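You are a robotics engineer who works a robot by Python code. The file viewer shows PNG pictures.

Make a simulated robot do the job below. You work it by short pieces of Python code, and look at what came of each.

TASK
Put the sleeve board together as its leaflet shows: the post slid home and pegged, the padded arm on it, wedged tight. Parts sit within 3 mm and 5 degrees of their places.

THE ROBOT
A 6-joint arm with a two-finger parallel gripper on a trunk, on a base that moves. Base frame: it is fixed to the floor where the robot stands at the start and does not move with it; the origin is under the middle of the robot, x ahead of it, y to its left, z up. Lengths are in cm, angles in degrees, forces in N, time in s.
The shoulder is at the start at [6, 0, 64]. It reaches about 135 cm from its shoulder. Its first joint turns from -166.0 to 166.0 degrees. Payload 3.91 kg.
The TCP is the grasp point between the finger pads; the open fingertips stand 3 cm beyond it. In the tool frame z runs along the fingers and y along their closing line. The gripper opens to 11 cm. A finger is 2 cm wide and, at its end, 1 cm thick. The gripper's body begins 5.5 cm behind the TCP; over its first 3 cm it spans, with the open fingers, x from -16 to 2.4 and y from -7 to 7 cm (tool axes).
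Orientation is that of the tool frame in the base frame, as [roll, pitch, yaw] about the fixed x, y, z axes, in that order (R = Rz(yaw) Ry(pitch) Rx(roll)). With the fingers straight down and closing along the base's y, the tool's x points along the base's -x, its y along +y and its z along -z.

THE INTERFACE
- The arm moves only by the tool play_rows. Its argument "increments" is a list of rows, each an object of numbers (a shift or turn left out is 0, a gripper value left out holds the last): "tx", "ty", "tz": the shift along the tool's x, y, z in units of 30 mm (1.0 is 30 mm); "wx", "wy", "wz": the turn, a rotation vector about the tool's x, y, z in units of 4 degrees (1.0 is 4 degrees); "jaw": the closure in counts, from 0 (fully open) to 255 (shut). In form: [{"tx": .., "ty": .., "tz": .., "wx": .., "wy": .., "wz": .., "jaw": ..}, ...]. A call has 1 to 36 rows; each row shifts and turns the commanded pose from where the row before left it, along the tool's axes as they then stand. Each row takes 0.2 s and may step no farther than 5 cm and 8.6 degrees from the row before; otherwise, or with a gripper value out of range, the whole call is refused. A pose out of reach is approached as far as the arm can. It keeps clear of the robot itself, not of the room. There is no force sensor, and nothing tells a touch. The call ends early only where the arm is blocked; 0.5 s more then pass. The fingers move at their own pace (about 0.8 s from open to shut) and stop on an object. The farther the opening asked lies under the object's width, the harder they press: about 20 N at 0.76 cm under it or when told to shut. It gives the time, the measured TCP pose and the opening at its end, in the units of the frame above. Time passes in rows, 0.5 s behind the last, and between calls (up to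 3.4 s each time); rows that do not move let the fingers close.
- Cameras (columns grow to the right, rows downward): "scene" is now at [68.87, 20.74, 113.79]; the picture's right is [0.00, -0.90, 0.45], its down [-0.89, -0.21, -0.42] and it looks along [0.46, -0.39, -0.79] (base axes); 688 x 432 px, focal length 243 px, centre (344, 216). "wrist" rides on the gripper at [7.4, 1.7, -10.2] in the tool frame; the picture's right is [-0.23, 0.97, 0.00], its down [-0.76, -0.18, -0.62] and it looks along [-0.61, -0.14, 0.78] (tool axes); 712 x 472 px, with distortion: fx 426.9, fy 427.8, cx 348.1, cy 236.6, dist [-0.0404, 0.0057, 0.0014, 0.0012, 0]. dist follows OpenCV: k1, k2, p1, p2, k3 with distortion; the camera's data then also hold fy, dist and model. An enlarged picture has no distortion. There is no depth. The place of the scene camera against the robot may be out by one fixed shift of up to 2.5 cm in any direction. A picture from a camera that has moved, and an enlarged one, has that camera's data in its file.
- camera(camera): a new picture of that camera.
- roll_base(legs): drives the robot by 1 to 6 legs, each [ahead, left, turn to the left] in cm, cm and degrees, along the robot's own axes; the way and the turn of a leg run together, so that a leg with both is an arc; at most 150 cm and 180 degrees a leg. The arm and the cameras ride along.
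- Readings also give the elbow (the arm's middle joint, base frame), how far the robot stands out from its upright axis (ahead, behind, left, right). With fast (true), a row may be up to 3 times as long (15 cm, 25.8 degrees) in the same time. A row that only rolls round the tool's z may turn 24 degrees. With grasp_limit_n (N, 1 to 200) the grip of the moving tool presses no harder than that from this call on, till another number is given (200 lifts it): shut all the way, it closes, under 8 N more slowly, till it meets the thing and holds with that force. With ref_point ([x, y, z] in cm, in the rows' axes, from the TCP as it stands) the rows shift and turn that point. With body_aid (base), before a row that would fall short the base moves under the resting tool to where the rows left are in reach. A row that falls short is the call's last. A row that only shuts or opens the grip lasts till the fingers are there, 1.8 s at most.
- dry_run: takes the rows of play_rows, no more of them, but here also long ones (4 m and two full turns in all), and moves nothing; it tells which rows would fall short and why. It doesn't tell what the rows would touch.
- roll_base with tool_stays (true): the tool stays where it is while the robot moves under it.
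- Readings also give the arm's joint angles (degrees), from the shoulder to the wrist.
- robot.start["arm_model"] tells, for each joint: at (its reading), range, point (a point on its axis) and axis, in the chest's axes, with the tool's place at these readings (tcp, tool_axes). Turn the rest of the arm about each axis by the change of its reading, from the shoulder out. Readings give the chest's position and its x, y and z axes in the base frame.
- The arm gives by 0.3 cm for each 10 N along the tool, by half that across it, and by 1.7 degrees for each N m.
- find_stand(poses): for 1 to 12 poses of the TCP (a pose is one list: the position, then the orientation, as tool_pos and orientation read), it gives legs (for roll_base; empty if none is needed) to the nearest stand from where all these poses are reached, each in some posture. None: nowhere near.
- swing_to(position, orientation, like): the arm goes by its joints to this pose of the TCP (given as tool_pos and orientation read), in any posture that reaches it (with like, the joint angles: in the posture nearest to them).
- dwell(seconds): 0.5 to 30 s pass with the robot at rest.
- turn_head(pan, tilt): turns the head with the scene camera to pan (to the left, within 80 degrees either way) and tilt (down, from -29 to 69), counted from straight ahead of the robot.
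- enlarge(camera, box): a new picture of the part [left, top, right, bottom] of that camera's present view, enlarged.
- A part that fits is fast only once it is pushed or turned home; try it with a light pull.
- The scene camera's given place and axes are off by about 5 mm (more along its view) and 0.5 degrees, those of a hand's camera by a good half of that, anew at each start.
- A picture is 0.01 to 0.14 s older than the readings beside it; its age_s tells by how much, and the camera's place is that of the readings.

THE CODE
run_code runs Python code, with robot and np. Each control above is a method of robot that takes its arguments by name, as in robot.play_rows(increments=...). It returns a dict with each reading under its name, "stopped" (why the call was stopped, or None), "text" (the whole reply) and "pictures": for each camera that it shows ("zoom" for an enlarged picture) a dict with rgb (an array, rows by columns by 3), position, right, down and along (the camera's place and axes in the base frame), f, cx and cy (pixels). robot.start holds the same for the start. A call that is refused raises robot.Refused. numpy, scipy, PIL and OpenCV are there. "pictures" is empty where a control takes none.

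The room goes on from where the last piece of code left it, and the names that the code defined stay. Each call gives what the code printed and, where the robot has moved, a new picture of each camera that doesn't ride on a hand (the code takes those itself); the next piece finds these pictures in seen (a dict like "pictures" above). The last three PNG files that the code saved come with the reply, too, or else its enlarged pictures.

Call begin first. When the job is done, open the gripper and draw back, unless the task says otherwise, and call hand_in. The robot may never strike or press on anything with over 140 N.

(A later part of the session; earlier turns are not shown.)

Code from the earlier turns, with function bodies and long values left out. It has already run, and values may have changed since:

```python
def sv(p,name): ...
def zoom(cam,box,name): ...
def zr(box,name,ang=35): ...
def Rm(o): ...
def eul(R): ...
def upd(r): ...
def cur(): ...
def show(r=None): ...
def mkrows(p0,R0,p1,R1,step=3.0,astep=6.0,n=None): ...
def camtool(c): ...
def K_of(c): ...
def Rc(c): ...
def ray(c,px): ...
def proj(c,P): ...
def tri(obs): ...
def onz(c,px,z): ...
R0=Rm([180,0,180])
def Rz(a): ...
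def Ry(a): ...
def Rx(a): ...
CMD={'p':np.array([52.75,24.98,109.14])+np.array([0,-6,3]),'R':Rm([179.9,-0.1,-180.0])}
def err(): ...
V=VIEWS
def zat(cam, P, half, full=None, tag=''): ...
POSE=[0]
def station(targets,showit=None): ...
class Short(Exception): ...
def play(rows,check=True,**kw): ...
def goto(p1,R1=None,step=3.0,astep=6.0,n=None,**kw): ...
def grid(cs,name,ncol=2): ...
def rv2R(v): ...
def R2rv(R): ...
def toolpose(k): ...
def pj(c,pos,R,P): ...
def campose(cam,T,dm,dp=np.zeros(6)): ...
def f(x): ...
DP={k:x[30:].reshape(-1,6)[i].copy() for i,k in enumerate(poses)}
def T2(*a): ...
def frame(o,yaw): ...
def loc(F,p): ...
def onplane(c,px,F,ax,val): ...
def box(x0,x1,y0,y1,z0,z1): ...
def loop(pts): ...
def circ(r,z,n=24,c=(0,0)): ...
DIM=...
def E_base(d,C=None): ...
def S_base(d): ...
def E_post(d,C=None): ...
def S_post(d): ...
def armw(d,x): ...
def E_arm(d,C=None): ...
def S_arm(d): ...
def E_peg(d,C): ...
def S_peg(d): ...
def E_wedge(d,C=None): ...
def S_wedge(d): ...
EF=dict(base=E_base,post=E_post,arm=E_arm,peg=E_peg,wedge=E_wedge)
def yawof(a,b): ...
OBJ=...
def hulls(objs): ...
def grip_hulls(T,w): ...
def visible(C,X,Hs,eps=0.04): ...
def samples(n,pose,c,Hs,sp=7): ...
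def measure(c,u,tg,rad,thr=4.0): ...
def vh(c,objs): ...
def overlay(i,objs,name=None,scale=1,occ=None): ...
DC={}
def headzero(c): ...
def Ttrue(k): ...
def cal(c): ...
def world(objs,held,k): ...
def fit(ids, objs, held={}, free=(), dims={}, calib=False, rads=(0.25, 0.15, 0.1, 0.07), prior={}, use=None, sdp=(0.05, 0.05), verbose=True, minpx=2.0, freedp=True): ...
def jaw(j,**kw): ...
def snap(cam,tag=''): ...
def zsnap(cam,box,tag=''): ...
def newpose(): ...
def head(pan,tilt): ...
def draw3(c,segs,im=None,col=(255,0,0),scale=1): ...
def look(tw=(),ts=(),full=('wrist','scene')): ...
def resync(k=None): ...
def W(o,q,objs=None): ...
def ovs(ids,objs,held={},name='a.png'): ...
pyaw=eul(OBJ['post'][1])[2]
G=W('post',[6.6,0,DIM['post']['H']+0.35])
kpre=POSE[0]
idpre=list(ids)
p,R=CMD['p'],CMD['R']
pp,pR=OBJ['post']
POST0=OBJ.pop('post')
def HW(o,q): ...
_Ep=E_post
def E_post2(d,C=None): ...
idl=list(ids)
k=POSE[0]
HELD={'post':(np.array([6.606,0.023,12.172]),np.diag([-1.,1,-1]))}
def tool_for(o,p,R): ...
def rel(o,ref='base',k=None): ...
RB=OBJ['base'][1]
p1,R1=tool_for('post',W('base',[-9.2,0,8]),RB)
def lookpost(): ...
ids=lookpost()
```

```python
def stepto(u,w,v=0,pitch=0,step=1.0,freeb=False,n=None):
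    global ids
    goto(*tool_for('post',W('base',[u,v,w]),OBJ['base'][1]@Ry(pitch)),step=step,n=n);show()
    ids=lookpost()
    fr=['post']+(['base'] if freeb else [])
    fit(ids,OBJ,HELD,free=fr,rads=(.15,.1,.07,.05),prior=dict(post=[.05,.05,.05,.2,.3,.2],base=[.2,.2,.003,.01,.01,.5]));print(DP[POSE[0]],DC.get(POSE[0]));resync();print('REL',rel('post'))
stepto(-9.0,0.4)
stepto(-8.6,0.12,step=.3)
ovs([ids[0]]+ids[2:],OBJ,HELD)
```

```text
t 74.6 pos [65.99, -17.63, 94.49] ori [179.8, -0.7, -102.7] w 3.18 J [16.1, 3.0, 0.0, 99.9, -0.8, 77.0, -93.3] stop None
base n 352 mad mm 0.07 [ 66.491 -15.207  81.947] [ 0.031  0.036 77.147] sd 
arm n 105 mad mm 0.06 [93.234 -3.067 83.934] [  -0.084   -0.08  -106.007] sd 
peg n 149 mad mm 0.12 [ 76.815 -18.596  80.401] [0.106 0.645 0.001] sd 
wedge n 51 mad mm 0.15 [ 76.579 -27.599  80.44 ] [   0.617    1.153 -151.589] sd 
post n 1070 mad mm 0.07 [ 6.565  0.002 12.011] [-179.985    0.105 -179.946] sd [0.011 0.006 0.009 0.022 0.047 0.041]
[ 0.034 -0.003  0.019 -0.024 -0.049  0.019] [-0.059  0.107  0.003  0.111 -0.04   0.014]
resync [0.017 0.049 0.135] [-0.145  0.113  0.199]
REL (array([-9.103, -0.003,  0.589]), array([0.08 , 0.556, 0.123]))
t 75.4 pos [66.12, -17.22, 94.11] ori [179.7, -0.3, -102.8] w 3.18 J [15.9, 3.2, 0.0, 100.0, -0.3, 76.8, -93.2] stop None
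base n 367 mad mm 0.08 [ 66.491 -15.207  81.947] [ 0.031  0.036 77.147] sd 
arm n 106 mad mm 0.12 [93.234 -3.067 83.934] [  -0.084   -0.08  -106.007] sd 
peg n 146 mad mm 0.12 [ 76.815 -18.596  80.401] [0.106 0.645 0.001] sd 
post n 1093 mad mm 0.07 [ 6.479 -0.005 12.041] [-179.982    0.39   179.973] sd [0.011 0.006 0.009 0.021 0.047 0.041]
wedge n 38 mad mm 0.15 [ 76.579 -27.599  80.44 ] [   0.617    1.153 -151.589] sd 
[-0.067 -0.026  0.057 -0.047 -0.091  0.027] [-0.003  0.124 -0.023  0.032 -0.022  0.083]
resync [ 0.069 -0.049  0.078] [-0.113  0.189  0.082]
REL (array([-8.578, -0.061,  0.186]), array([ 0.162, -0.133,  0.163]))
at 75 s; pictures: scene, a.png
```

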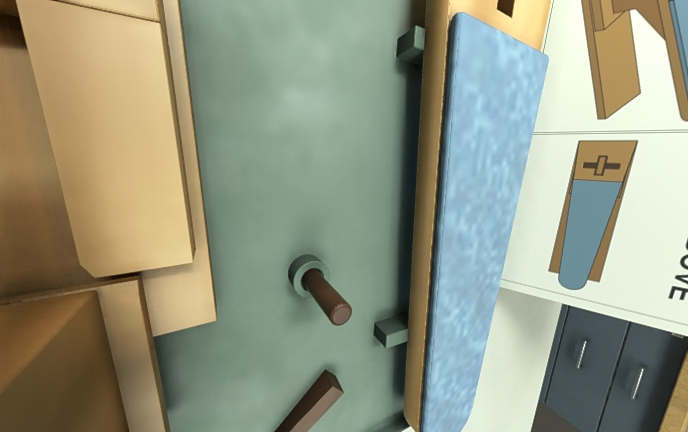

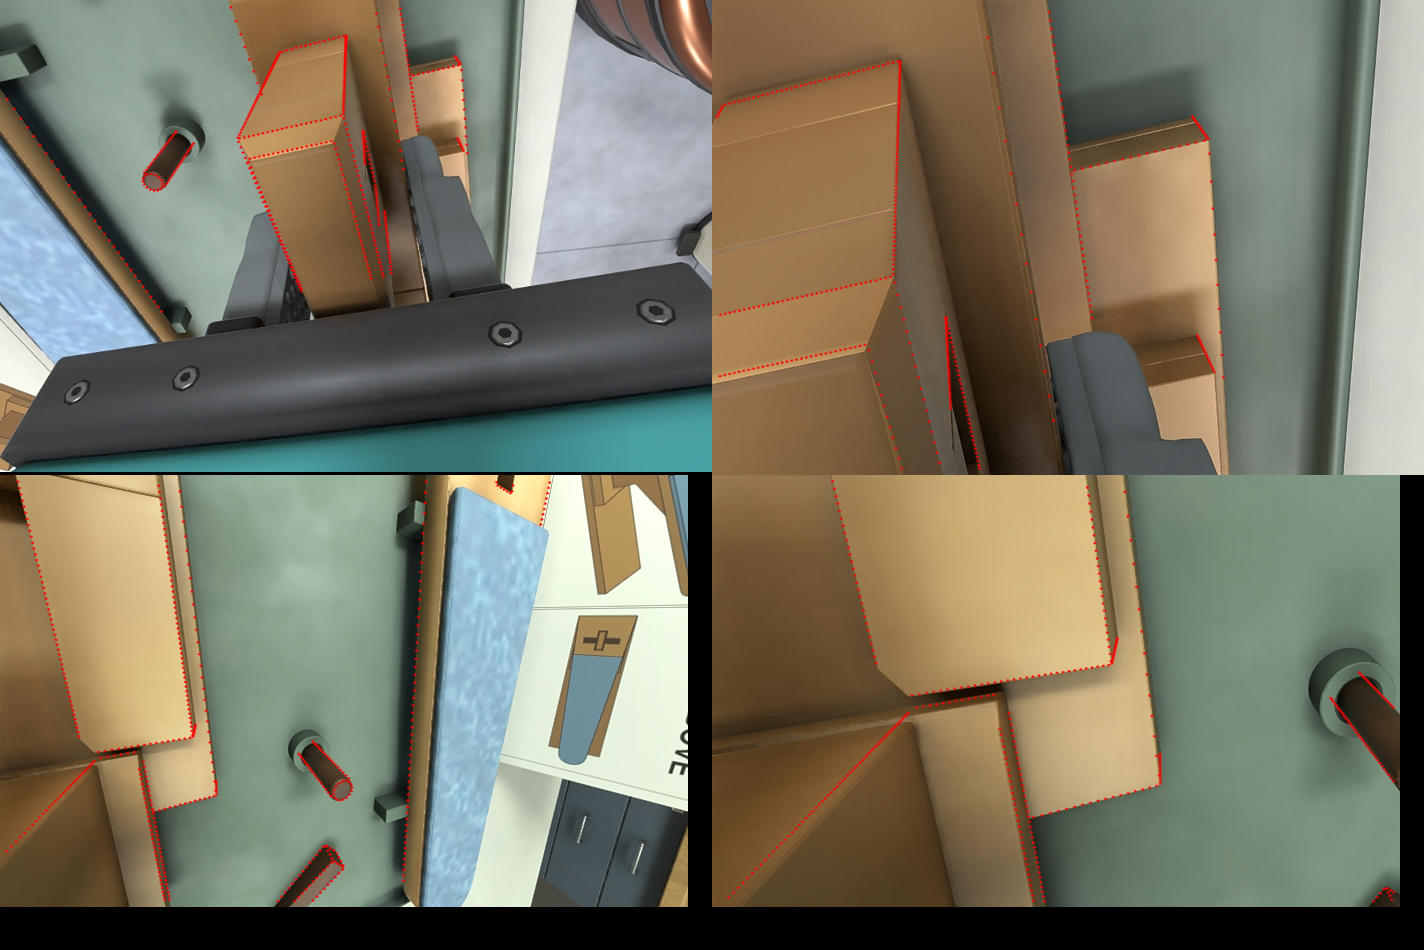

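```python
stepto(-8.4,0.03,step=.2)
stepto(-6.5,0.03,step=.3,freeb=True)
ovs([ids[0]]+ids[2:],OBJ,HELD)
```

```text
t 76.2 pos [66.09, -17.13, 94.07] ori [-179.8, -0.4, -103.1] w 3.18 J [15.8, 3.0, 0.0, 100.4, -0.4, 76.3, -92.6] stop None
base n 372 mad mm 0.08 [ 66.491 -15.207  81.947] [ 0.031  0.036 77.147] sd 
arm n 107 mad mm 0.10 [93.234 -3.067 83.934] [  -0.084   -0.08  -106.007] sd 
peg n 146 mad mm 0.12 [ 76.815 -18.596  80.401] [0.106 0.645 0.001] sd 
post n 1080 mad mm 0.07 [ 6.454 -0.006 12.045] [-179.978    0.473  179.977] sd [0.011 0.006 0.009 0.021 0.047 0.041]
wedge n 39 mad mm 0.12 [ 76.579 -27.599  80.44 ] [   0.617    1.153 -151.589] sd 
[-0.04   0.029  0.068 -0.02  -0.092 -0.018] [-0.044  0.088 -0.042 -0.013 -0.067  0.118]
resync [-0.061 -0.057  0.127] [-0.053 -0.303 -0.261]
REL (array([-8.442,  0.012,  0.151]), array([-0.303, -0.099, -0.265]))
t 78.0 pos [66.67, -15.33, 94.09] ori [-180.0, -0.7, -102.8] w 3.18 J [13.9, 3.1, 0.0, 100.3, -0.7, 76.4, -91.1] stop None
base n 535 mad mm 0.07 [ 66.511 -15.134  81.947] [ 0.034  0.037 77.008] sd [0.005 0.008 0.003 0.01  0.01  0.041]
arm n 128 mad mm 0.06 [93.234 -3.067 83.934] [  -0.084   -0.08  -106.007] sd 
peg n 148 mad mm 0.11 [ 76.815 -18.596  80.401] [0.106 0.645 0.001] sd 
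post n 1060 mad mm 0.08 [ 6.646  0.004 11.988] [-179.928   -0.238  179.984] sd [0.011 0.005 0.009 0.021 0.046 0.031]
wedge n 23 mad mm 0.22 [ 76.579 -27.599  80.44 ] [   0.617    1.153 -151.589] sd 
[-0.04  -0.039  0.07  -0.029 -0.04  -0.028] [-0.016  0.109 -0.027  0.079 -0.047  0.011]
resync [ 0.02  -0.137  0.163] [-0.214 -0.04   0.107]
REL (array([-6.937, -0.083,  0.274]), array([-0.039,  0.91 ,  0.238]))
at 78 s; pictures: scene, a.png
```

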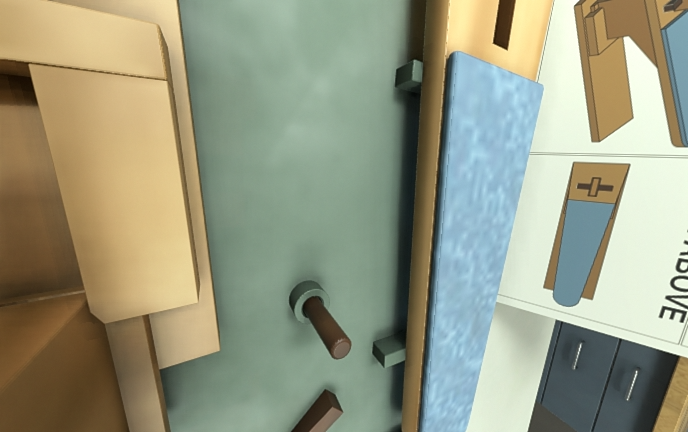

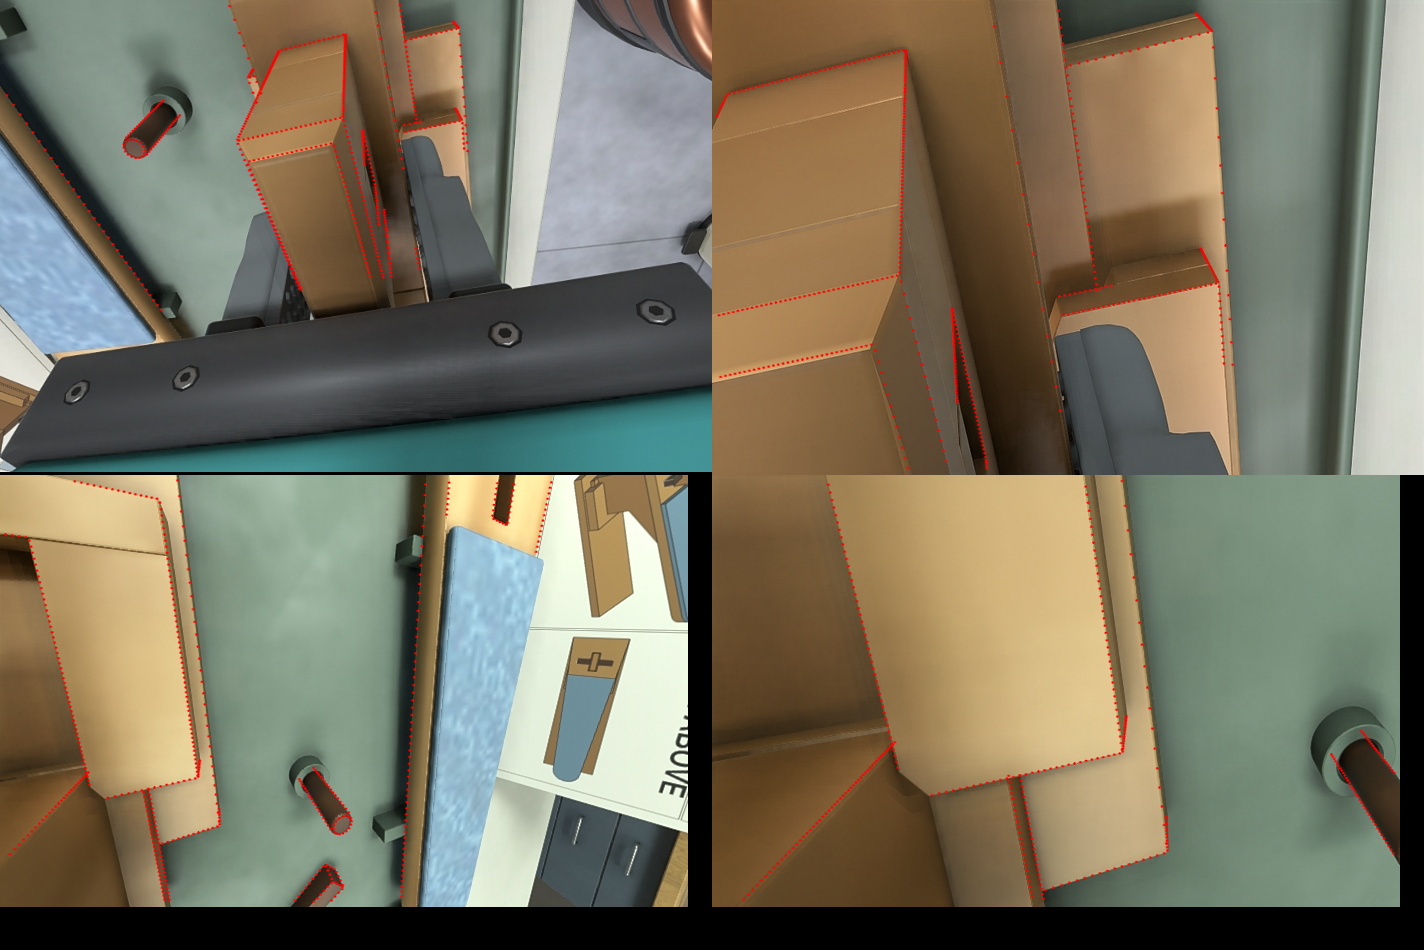

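```python
def meas(freeb=True):
    global ids
    ids=lookpost()
    fr=['post']+(['base'] if freeb else [])
    fit(ids,OBJ,HELD,free=fr,rads=(.15,.1,.07,.05),prior=dict(post=[.05,.05,.05,.2,.3,.2],base=[.2,.2,.003,.01,.01,.5]),verbose=False)
    p,R=Ttrue(POSE[0]);print('tool',p,eul(R),'base',OBJ['base'][0],eul(OBJ['base'][1]),'held',HELD['post'][0],eul(HELD['post'][1]));print('REL',rel('post'))
def nudge(du=0,dv=0,dw=0,step=.4,rot=(0,0,0),about=None):
    Rb=OBJ['base'][1];Q=Rb@rv2R(rot)@Rb.T;p=CMD['p']
    if about is not None: p=about+Q@(p-about)
    goto(p+Rb@np.array([du,dv,dw],float),Q@CMD['R'],step=step)
nudge(dw=.28);show();meas()
```

```text
t 78.6 pos [66.68, -15.18, 94.15] ori [180.0, -0.4, -102.8] w 3.18 J [13.9, 3.0, 0.0, 100.3, -0.4, 76.4, -91.1] stop None
tool [ 66.573 -15.122  94.13 ] [-179.939   -0.436 -102.768] base [ 66.511 -15.121  81.947] [ 0.037  0.038 77.006] held [ 6.705  0.005 11.961] [-179.922   -0.515  179.983]
REL (array([-6.784, -0.096,  0.269]), array([-0.02 ,  0.913,  0.242]))
at 79 s; pictures: scene, 241_zoom.png, 242_zoom.png, 244_zoom.png
```

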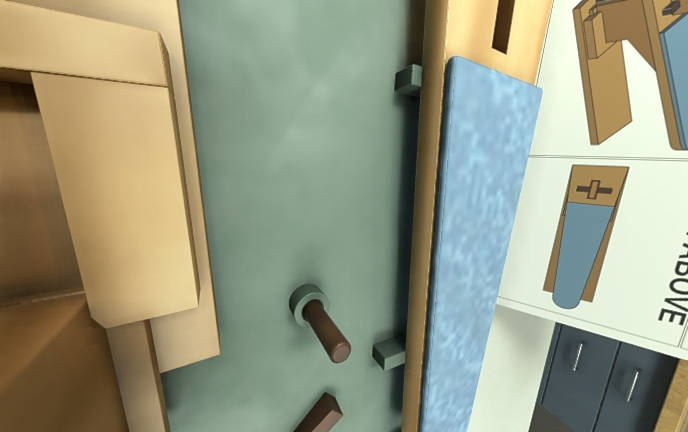

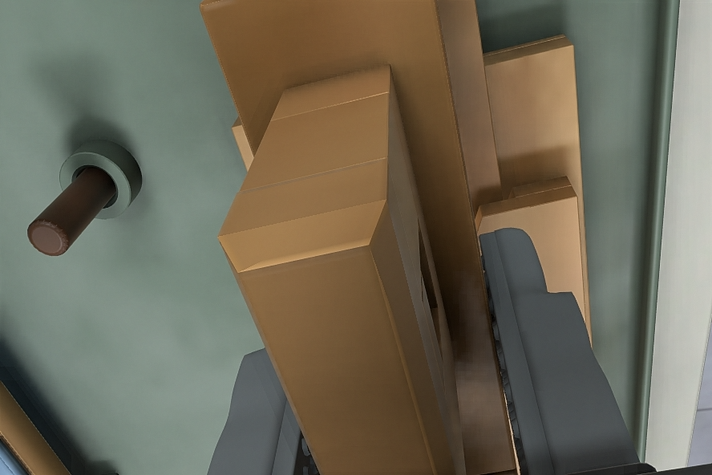

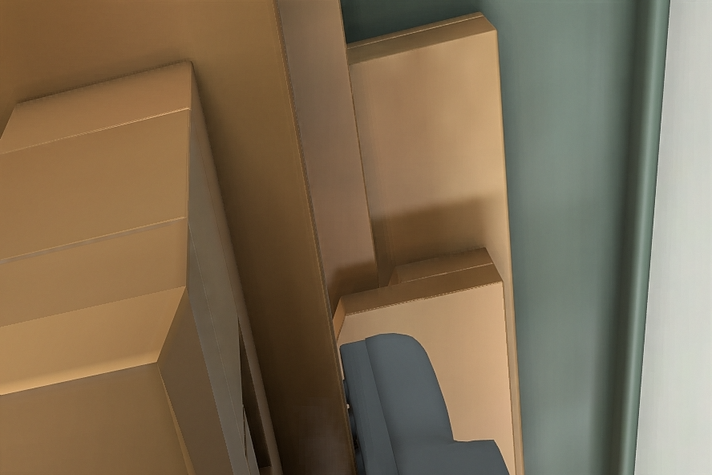

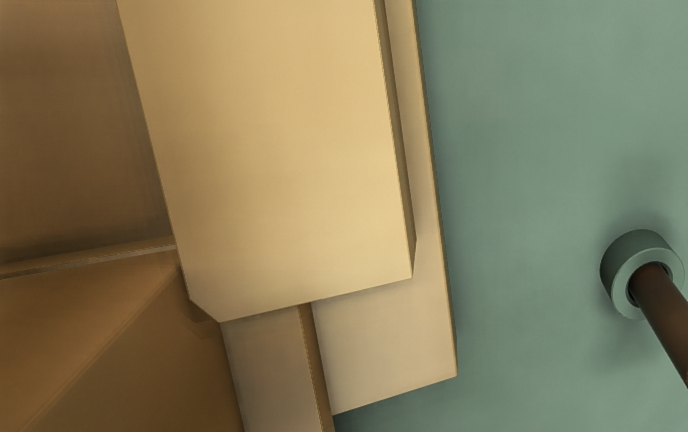

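```python
nudge(dv=.07,dw=.05,rot=(0,-.8,-.15),about=W('base',[3.1,0,0.4]));show();meas()
nudge(du=2.5,step=.35);show();meas()
ovs([ids[0]]+ids[2:],OBJ,HELD)
```

```text
t 79.2 pos [66.41, -15.34, 94.04] ori [179.9, 0.2, -102.6] w 3.18 J [14.3, 3.0, 0.0, 100.3, 0.4, 76.4, -91.7] stop None
tool [ 66.542 -15.264  94.09 ] [-179.925    0.26  -102.699] base [ 66.512 -15.135  81.947] [ 0.04   0.039 77.073] held [ 6.722  0.006 11.957] [-179.916   -0.579  179.987]
REL (array([-6.786, -0.094,  0.151]), array([-0.031,  0.28 ,  0.241]))
t 81.1 pos [66.92, -12.78, 93.92] ori [-179.9, 0.1, -102.6] w 3.18 J [12.0, 2.8, 0.0, 100.6, 0.1, 76.3, -89.3] stop None
tool [ 66.896 -12.902  94.105] [-179.882    0.022 -102.732] base [ 66.442 -15.068  81.948] [ 0.04   0.039 76.98 ] held [ 6.694 -0.009 11.958] [-179.975   -0.469  179.962]
REL (array([-4.477, -0.021,  0.193]), array([-0.133,  0.408,  0.324]))
at 81 s; pictures: scene, a.png
```

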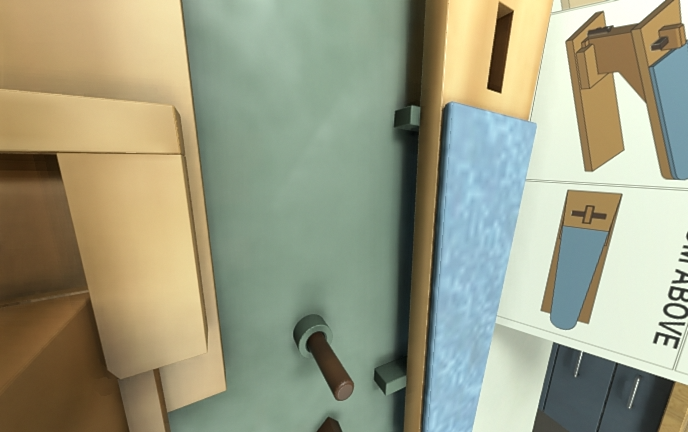

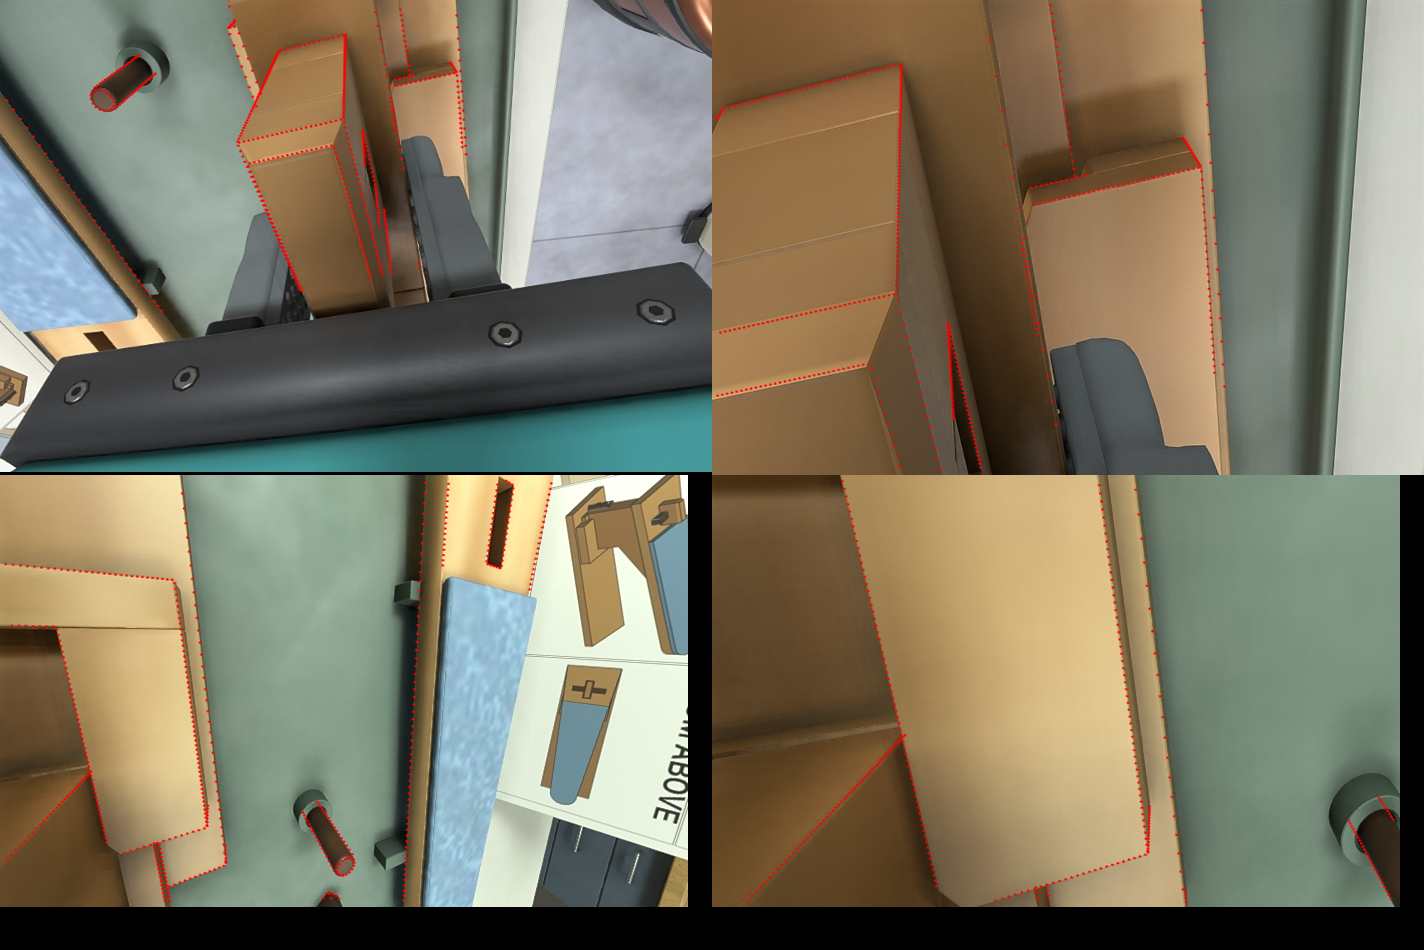

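```python
nudge(du=2.5,dw=.05,step=.35);show();meas()
u=rel('post')[0][0]
nudge(du=0.4-u,step=.35);show();meas()
ovs([ids[0]]+ids[2:],OBJ,HELD)
```

```text
t 83.2 pos [67.57, -10.4, 94.07] ori [179.9, 0.2, -102.8] w 3.18 J [9.7, 3.0, 0.0, 100.3, 0.2, 76.5, -87.0] stop None
tool [ 67.548 -10.442  94.086] [ 179.949    0.174 -102.768] base [ 66.436 -15.003  81.949] [ 0.039  0.039 76.958] held [ 6.704 -0.01  11.965] [-179.975   -0.521  179.948]
REL (array([-1.973, -0.085,  0.15 ]), array([0.037, 0.308, 0.326]))
t 85.0 pos [68.05, -8.16, 94.1] ori [180.0, 0.2, -102.8] w 3.18 J [7.5, 3.2, 0.0, 100.1, 0.3, 76.5, -84.9] stop None
tool [68.068 -8.141 94.101] [ 179.996    0.193 -102.762] base [ 66.498 -14.864  81.95 ] [ 0.038  0.039 76.992] held [ 6.716  0.005 11.966] [-179.92    -0.571  179.973]
REL (array([ 0.228, -0.039,  0.163]), array([0.046, 0.34 , 0.273]))
at 85 s; pictures: scene, a.png
```

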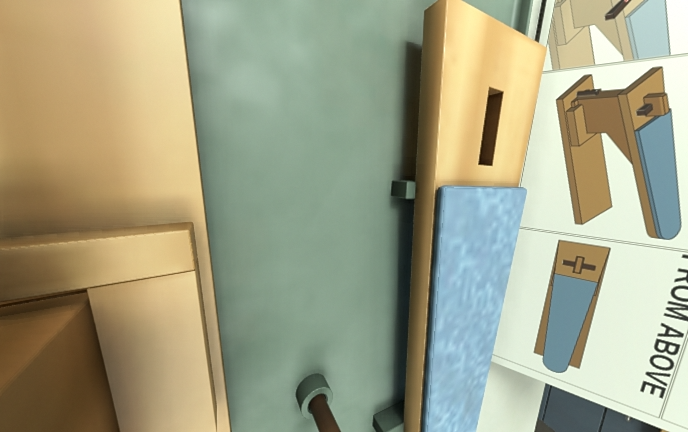

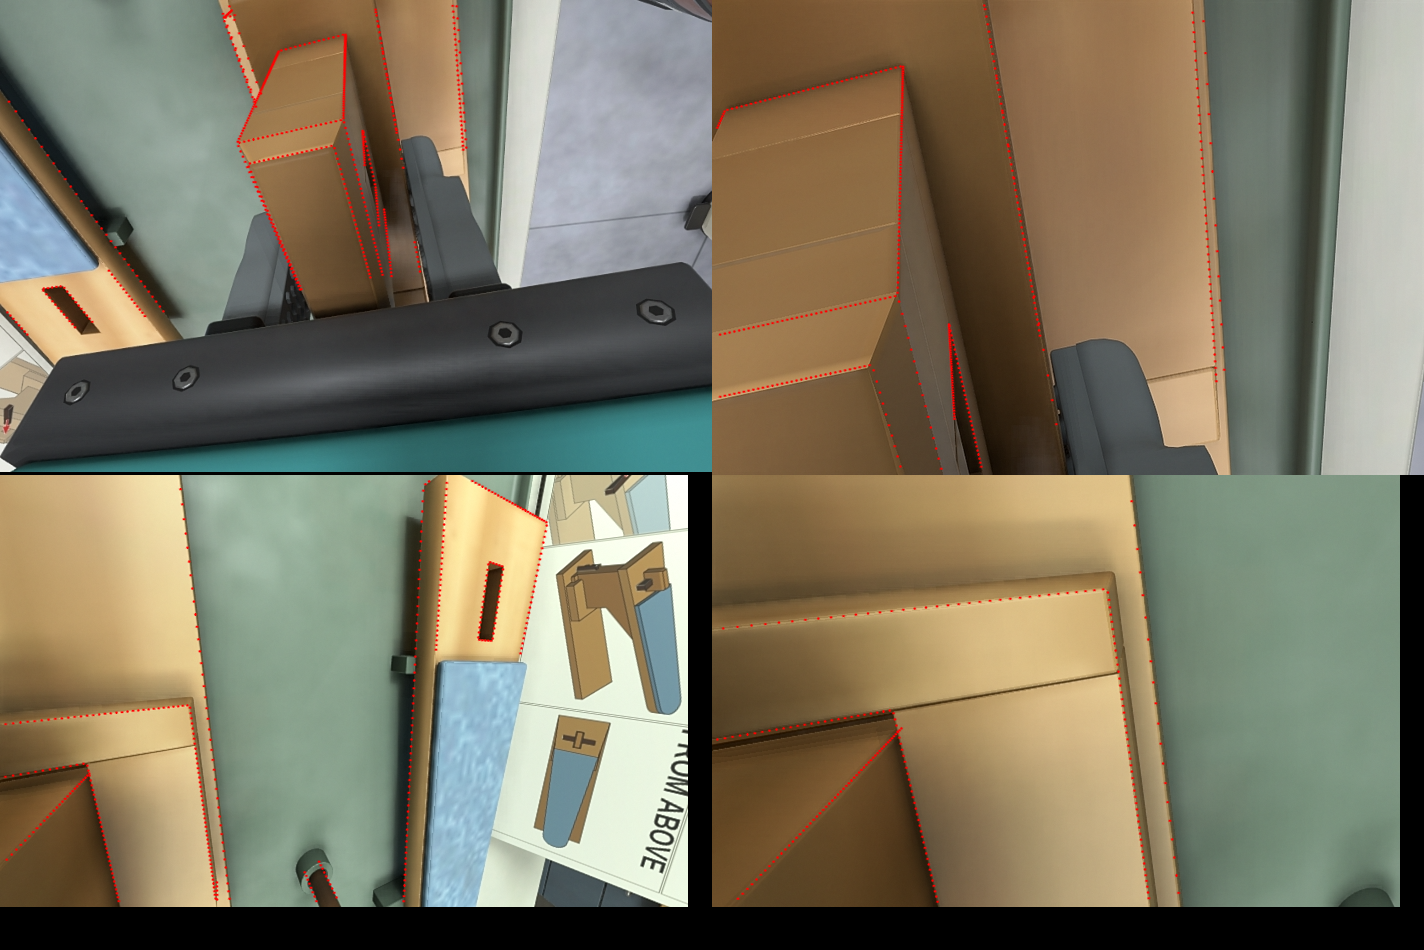

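```python
nudge(du=0.85,step=.15);show();meas()
ovs([ids[0]]+ids[2:],OBJ,HELD);sv(V[ids[-1]],'b.png')
```

```text
t 86.6 pos [68.18, -7.32, 94.08] ori [-180.0, 0.4, -102.7] w 3.18 J [6.8, 3.2, 0.0, 100.1, 0.4, 76.5, -84.1] stop None
tool [68.293 -7.284 94.143] [ 179.949    0.411 -102.816] base [ 66.624 -14.577  81.95 ] [ 0.036  0.038 77.188] held [ 6.698  0.01  11.967] [-179.903   -0.497  179.966]
REL (array([0.869, 0.011, 0.179]), array([0.112, 0.048, 0.031]))
at 87 s; pictures: scene, a.png, b.png
```

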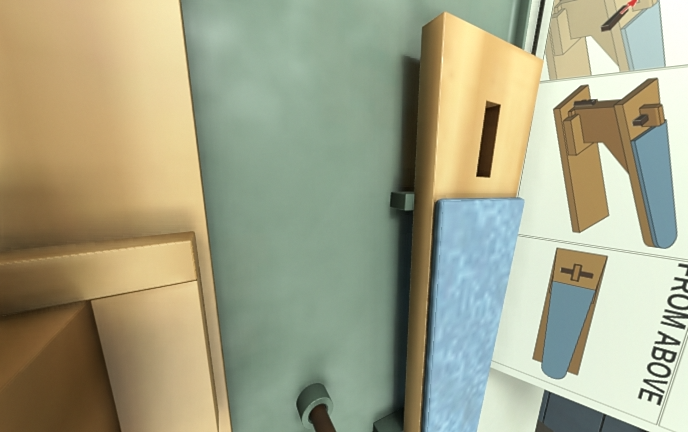

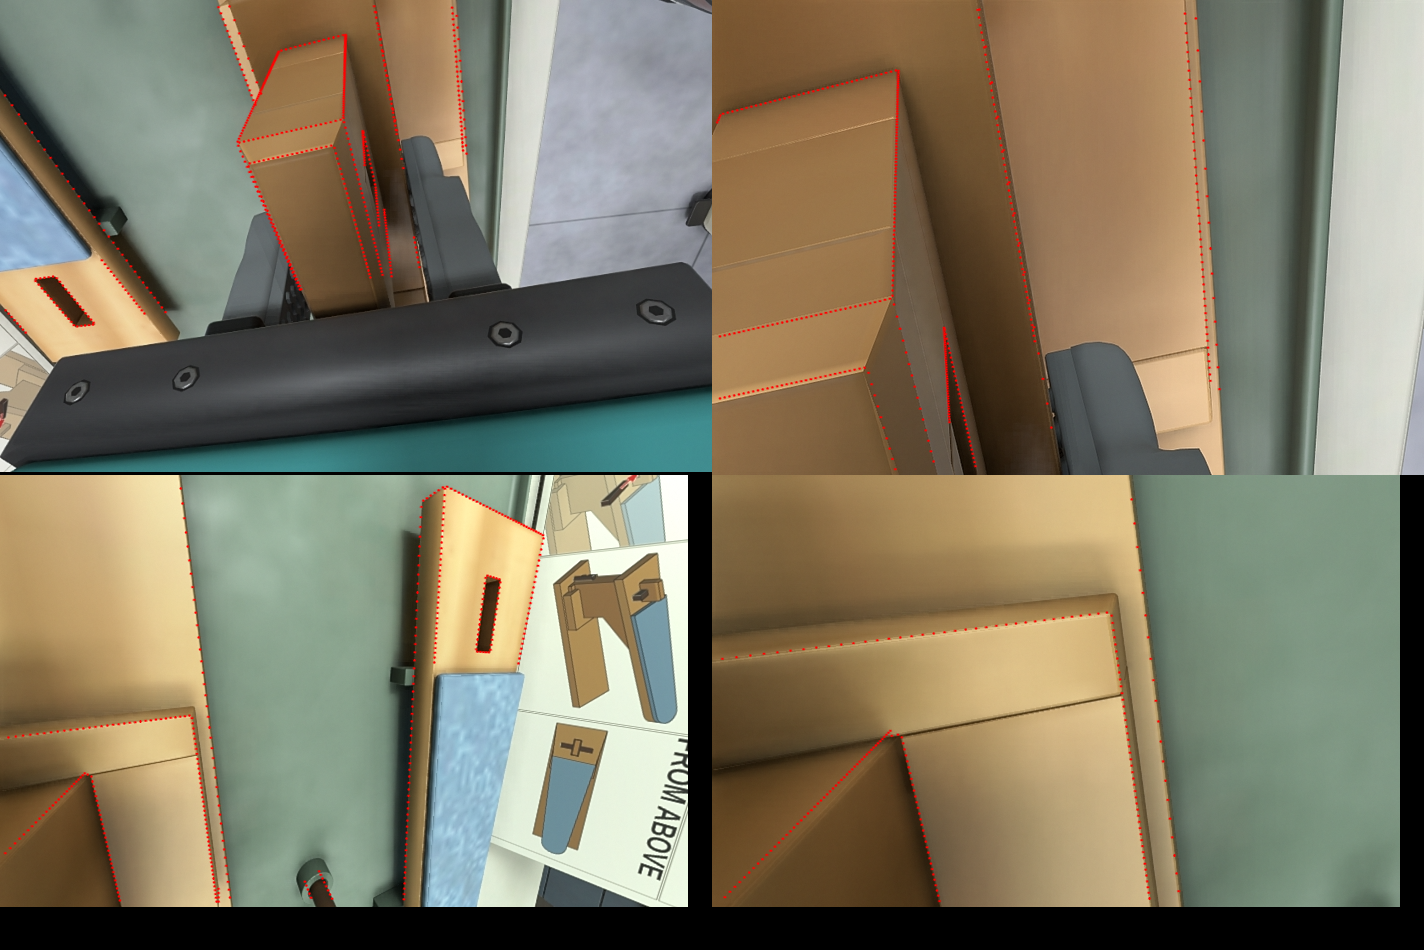

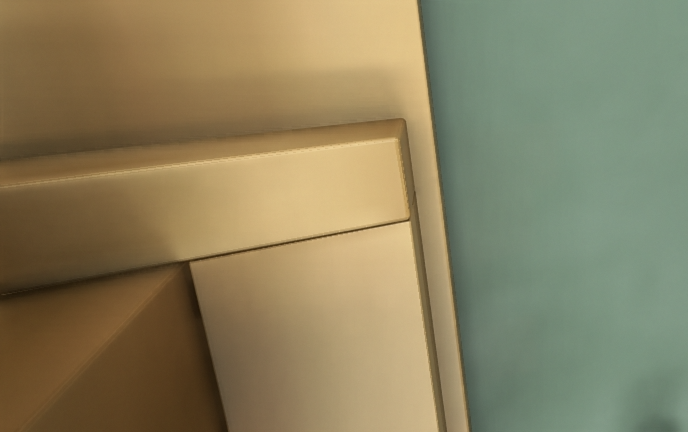

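```python
jaw(150);jaw(95);show()
OBJ['post']=(W('base',[0.77,0,0]),OBJ['base'][1].copy());HELD={}
CMD['p']=CMD['p']-[0,0,0.25]
goto(CMD['p']+[0,0,14],step=2);show()
head(0,0)
byaw=eul(OBJ['base'][1])[2]
def Rtilt(t,yaw=None): return Rz((byaw if yaw is None else yaw))@Ry(-t)@R0   # fingers lean toward +u
goto(W('base',[-14,0,25]),Rtilt(20));show()
idA=look([(W('base',[1,0,1]),7),(W('post',[3,0,14]),7)],[(W('base',[1,0,1]),7),(W('post',[3,0,14]),7)])
goto(W('base',[-20,6,20]),Rtilt(40));show()
idB=look([(W('base',[1,0,1]),7),(W('post',[3,0,14]),7)],[(W('base',[1,0,1]),7),(W('post',[3,0,14]),7)])
fit(idA+idB,OBJ,free=['base','post'],rads=(.2,.12,.07,.05));resync();print(rel('post'))
ovs([i for i in idA+idB if V[i]['tag']=='z'][:6],OBJ)
```

```text
t 88.2 pos [68.23, -7.34, 94.05] ori [179.7, 0.2, -102.9] w 6.89 J [6.8, 3.3, 0.0, 100.0, 0.3, 76.6, -84.0] stop None
t 90.1 pos [68.44, -7.45, 107.95] ori [179.8, 0.2, -102.9] w 6.89 J [6.9, 3.1, 0.0, 85.6, 0.3, 91.2, -84.1] stop None
t 94.1 pos [63.61, -28.27, 106.62] ori [179.6, 20.7, -102.9] w 6.89 J [32.2, 6.2, 0.0, 84.8, 19.4, 95.8, -108.5] stop None
t 95.4 pos [56.36, -32.63, 101.75] ori [-180.0, 40.6, -102.7] w 6.89 J [44.0, 5.9, 0.0, 94.1, 34.6, 101.4, -120.8] stop None
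base n 2328 mad mm 0.12 [ 66.646 -14.444  81.982] [ 0.118  0.026 77.082] sd [0.007 0.005 0.011 0.023 0.041 0.016]
arm n 347 mad mm 0.17 [93.234 -3.067 83.934] [  -0.084   -0.08  -106.007] sd 
peg n 112 mad mm 0.29 [ 76.815 -18.596  80.401] [0.106 0.645 0.001] sd 
post n 3243 mad mm 0.14 [ 66.817 -13.767  82.019] [ 0.081 -0.017 77.358] sd [0.007 0.006 0.011 0.024 0.027 0.018]
wedge n 69 mad mm 0.18 [ 76.579 -27.599  80.44 ] [   0.617    1.153 -151.589] sd 
resync [ 0.102  0.093 -0.278] [ 0.663 -0.152 -0.017]
(array([ 0.698, -0.015,  0.037]), array([-0.037, -0.042,  0.276]))
at 95 s; pictures: scene, a.png
```

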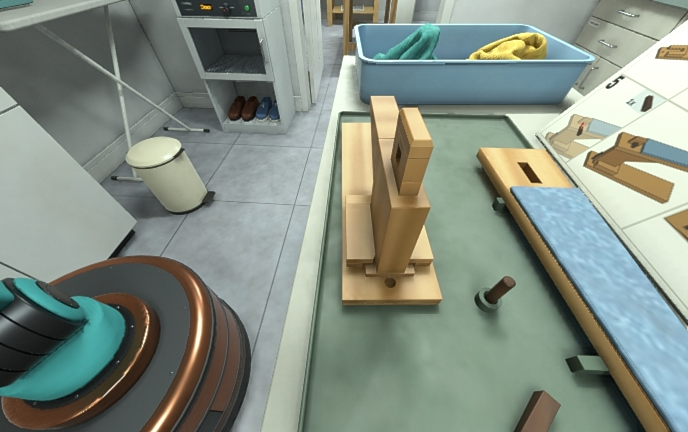

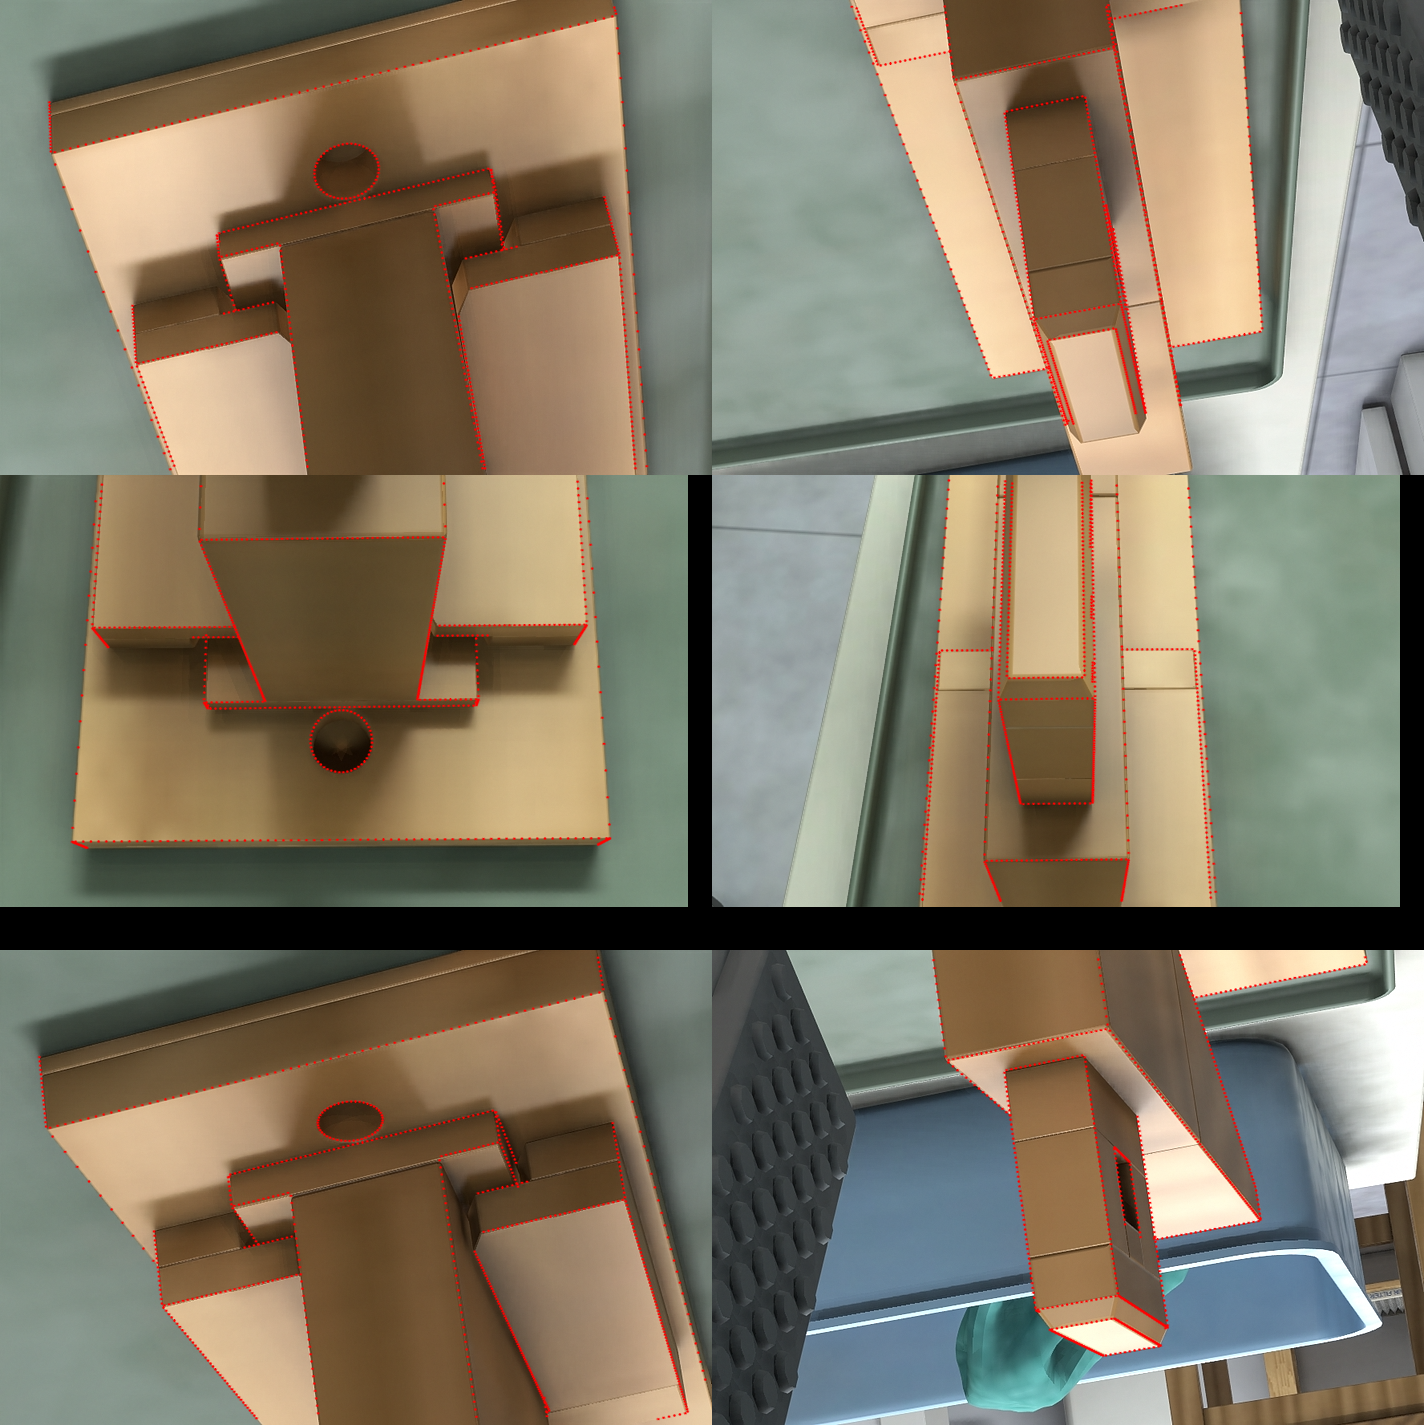

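```python
head(-80,0)
byaw=eul(OBJ['base'][1])[2]
TH_=50;Rp=Rtilt(TH_)
def peg_tool(depth=0.5,h=4.7):
    corner=W('peg',[0,0,h])+Rz(byaw)@[depth,0,0]
    return corner-Rp@np.array([-1,0,3.])
jaw(170)
Gp=peg_tool();print(Gp)
goto(Gp+Rz(byaw)@[-5,0,10],Rp);show()
def lookpeg():
    return look([(W('peg',[0,0,3.2]),5),(W('base',[1,0,1]),8)],full=('wrist',))
i1=lookpeg()
goto(Gp+Rz(byaw)@[-3,0,3],Rp,step=1.5);show()
i2=lookpeg()
fit(i1+i2+idA+idB+[10,63,51,55,60,26,88,84],OBJ,free=['peg'],use=['peg','arm'],dims=dict(peg=['r','L','ch']),prior=dict(peg=[.2,.2,.02,1,1,.01]),rads=(.12,.08,.05));print(DIM['peg'])
fit(i2,OBJ,rads=(.1,.07,.05));resync()
ovs(i1[:2]+i2[:2],OBJ)
```

```text
[ 76.322 -20.984  86.263]
t 99.8 pos [75.2, -25.85, 96.16] ori [179.9, 49.4, -102.8] w 3.69 J [32.0, 18.2, 0.0, 86.1, 46.0, 94.6, -113.6] stop None
t 101.3 pos [75.65, -24.16, 89.11] ori [-180.0, 49.4, -102.8] w 3.69 J [30.7, 19.2, 0.0, 92.2, 46.4, 88.8, -117.8] stop None
peg n 712 mad mm 0.06 [ 76.863 -18.596  80.401] [-0.309  0.142 -0.002] sd [0.01  0.016 0.02  0.103 0.073 0.01 ]
arm n 798 mad mm 0.10 [93.234 -3.067 83.934] [  -0.084   -0.08  -106.007] sd 
{'r': np.float64(0.5873693294287787), 'L': np.float64(5.4541709112358845), 'ch': np.float64(0.11245184519309948)}
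base n 501 mad mm 0.07 [ 66.646 -14.444  81.982] [ 0.118  0.026 77.082] sd 
arm n 58 mad mm 0.07 [93.234 -3.067 83.934] [  -0.084   -0.08  -106.007] sd 
peg n 168 mad mm 0.06 [ 76.863 -18.596  80.401] [-0.309  0.142 -0.002] sd 
post n 303 mad mm 0.15 [ 66.817 -13.767  82.019] [ 0.081 -0.017 77.358] sd 
resync [ 0.005 -0.094 -0.183] [-0.461  0.208  0.154]
at 101 s; pictures: scene, a.png
```

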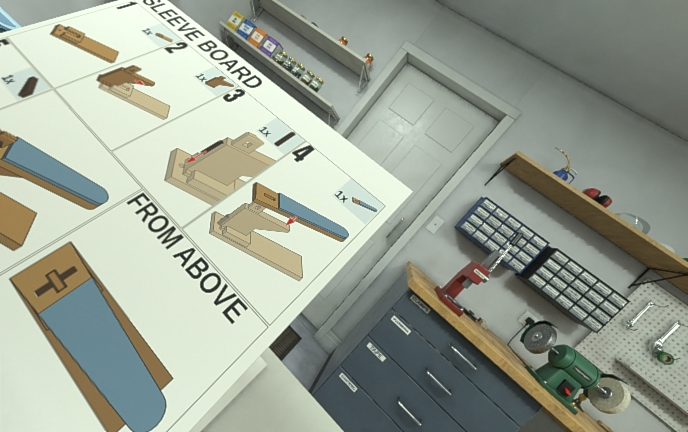

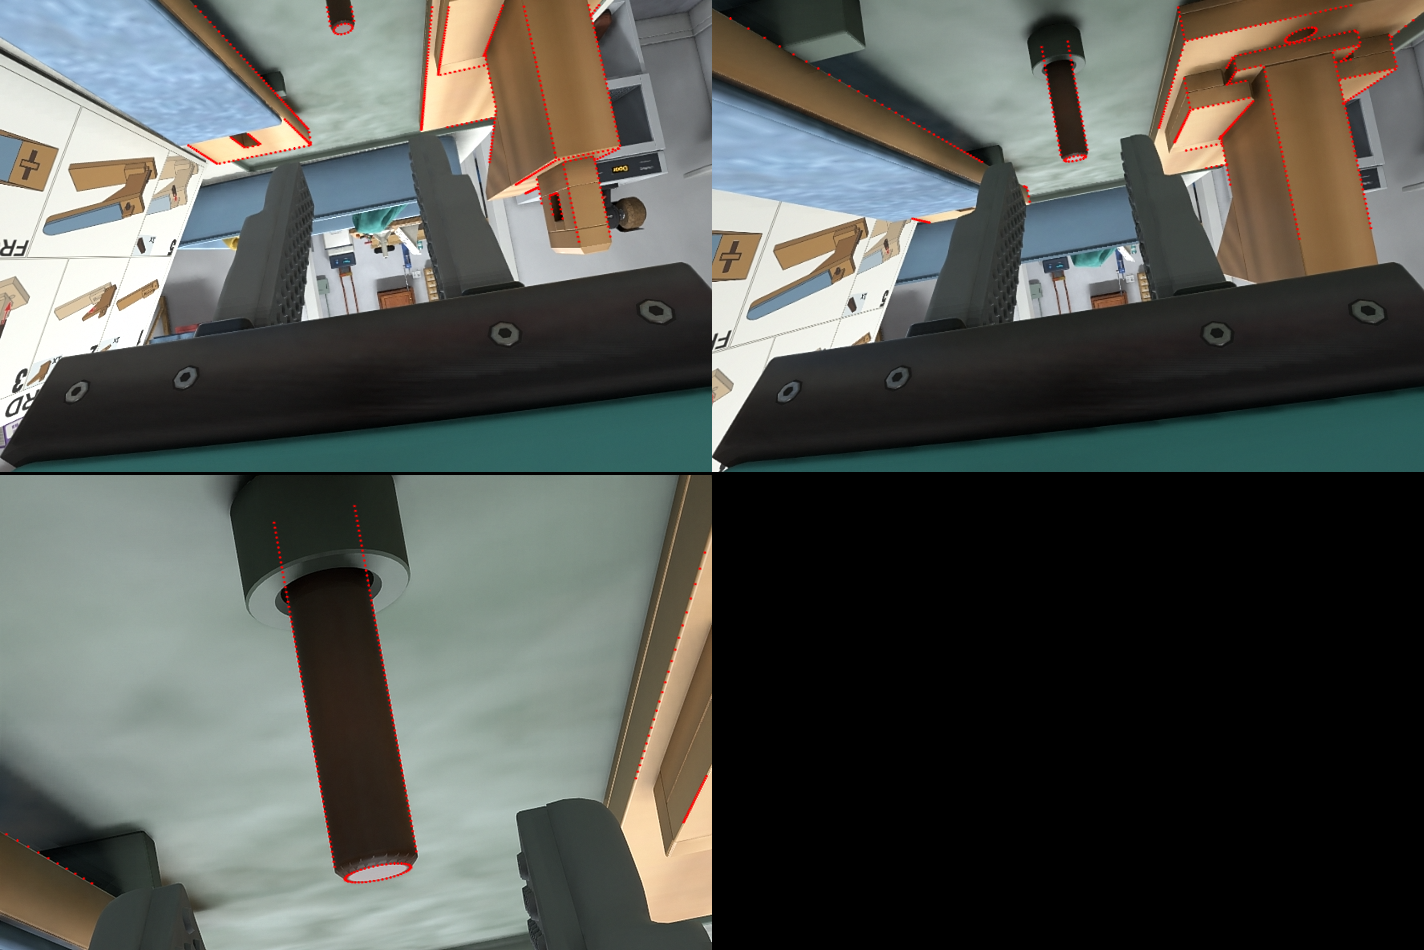

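```python
OBJ['peg']=(np.array([76.85,-18.59,80.39]),np.eye(3))
Gp=peg_tool()
goto(Gp,Rp,step=1);show()
i3=lookpeg();fit(i3,OBJ,rads=(.15,.1,.07,.05));resync()
goto(Gp,Rp);show()
i3=lookpeg();fit(i3,OBJ,rads=(.15,.1,.07,.05));p,R=Ttrue(POSE[0]);print(p-Gp,R2rv(R@Rp.T))
ovs(i3[:2],OBJ)
```

```text
t 102.8 pos [76.28, -20.99, 86.18] ori [179.5, 50.1, -103.6] w 3.69 J [28.6, 19.3, 0.0, 95.5, 47.9, 85.2, -118.5] stop None
base n 376 mad mm 0.09 [ 66.646 -14.444  81.982] [ 0.118  0.026 77.082] sd 
arm n 34 mad mm 0.15 [93.234 -3.067 83.934] [  -0.084   -0.08  -106.007] sd 
peg n 229 mad mm 0.05 [ 76.85 -18.59  80.39] [0. 0. 0.] sd 
post n 250 mad mm 0.10 [ 66.817 -13.767  82.019] [ 0.081 -0.017 77.358] sd 
resync [-0.079  0.009 -0.08 ] [ 0.193  0.374 -0.346]
t 103.3 pos [76.32, -21.01, 86.14] ori [-179.8, 50.4, -102.6] w 3.69 J [28.6, 19.3, 0.0, 95.4, 48.0, 85.4, -119.1] stop None
base n 376 mad mm 0.09 [ 66.646 -14.444  81.982] [ 0.118  0.026 77.082] sd 
arm n 33 mad mm 0.15 [93.234 -3.067 83.934] [  -0.084   -0.08  -106.007] sd 
peg n 230 mad mm 0.05 [ 76.85 -18.59  80.39] [0. 0. 0.] sd 
post n 250 mad mm 0.08 [ 66.817 -13.767  82.019] [ 0.081 -0.017 77.358] sd 
[-0.057  0.014 -0.033] [ 0.252 -0.089  0.152]
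at 103 s; pictures: scene, a.png
```

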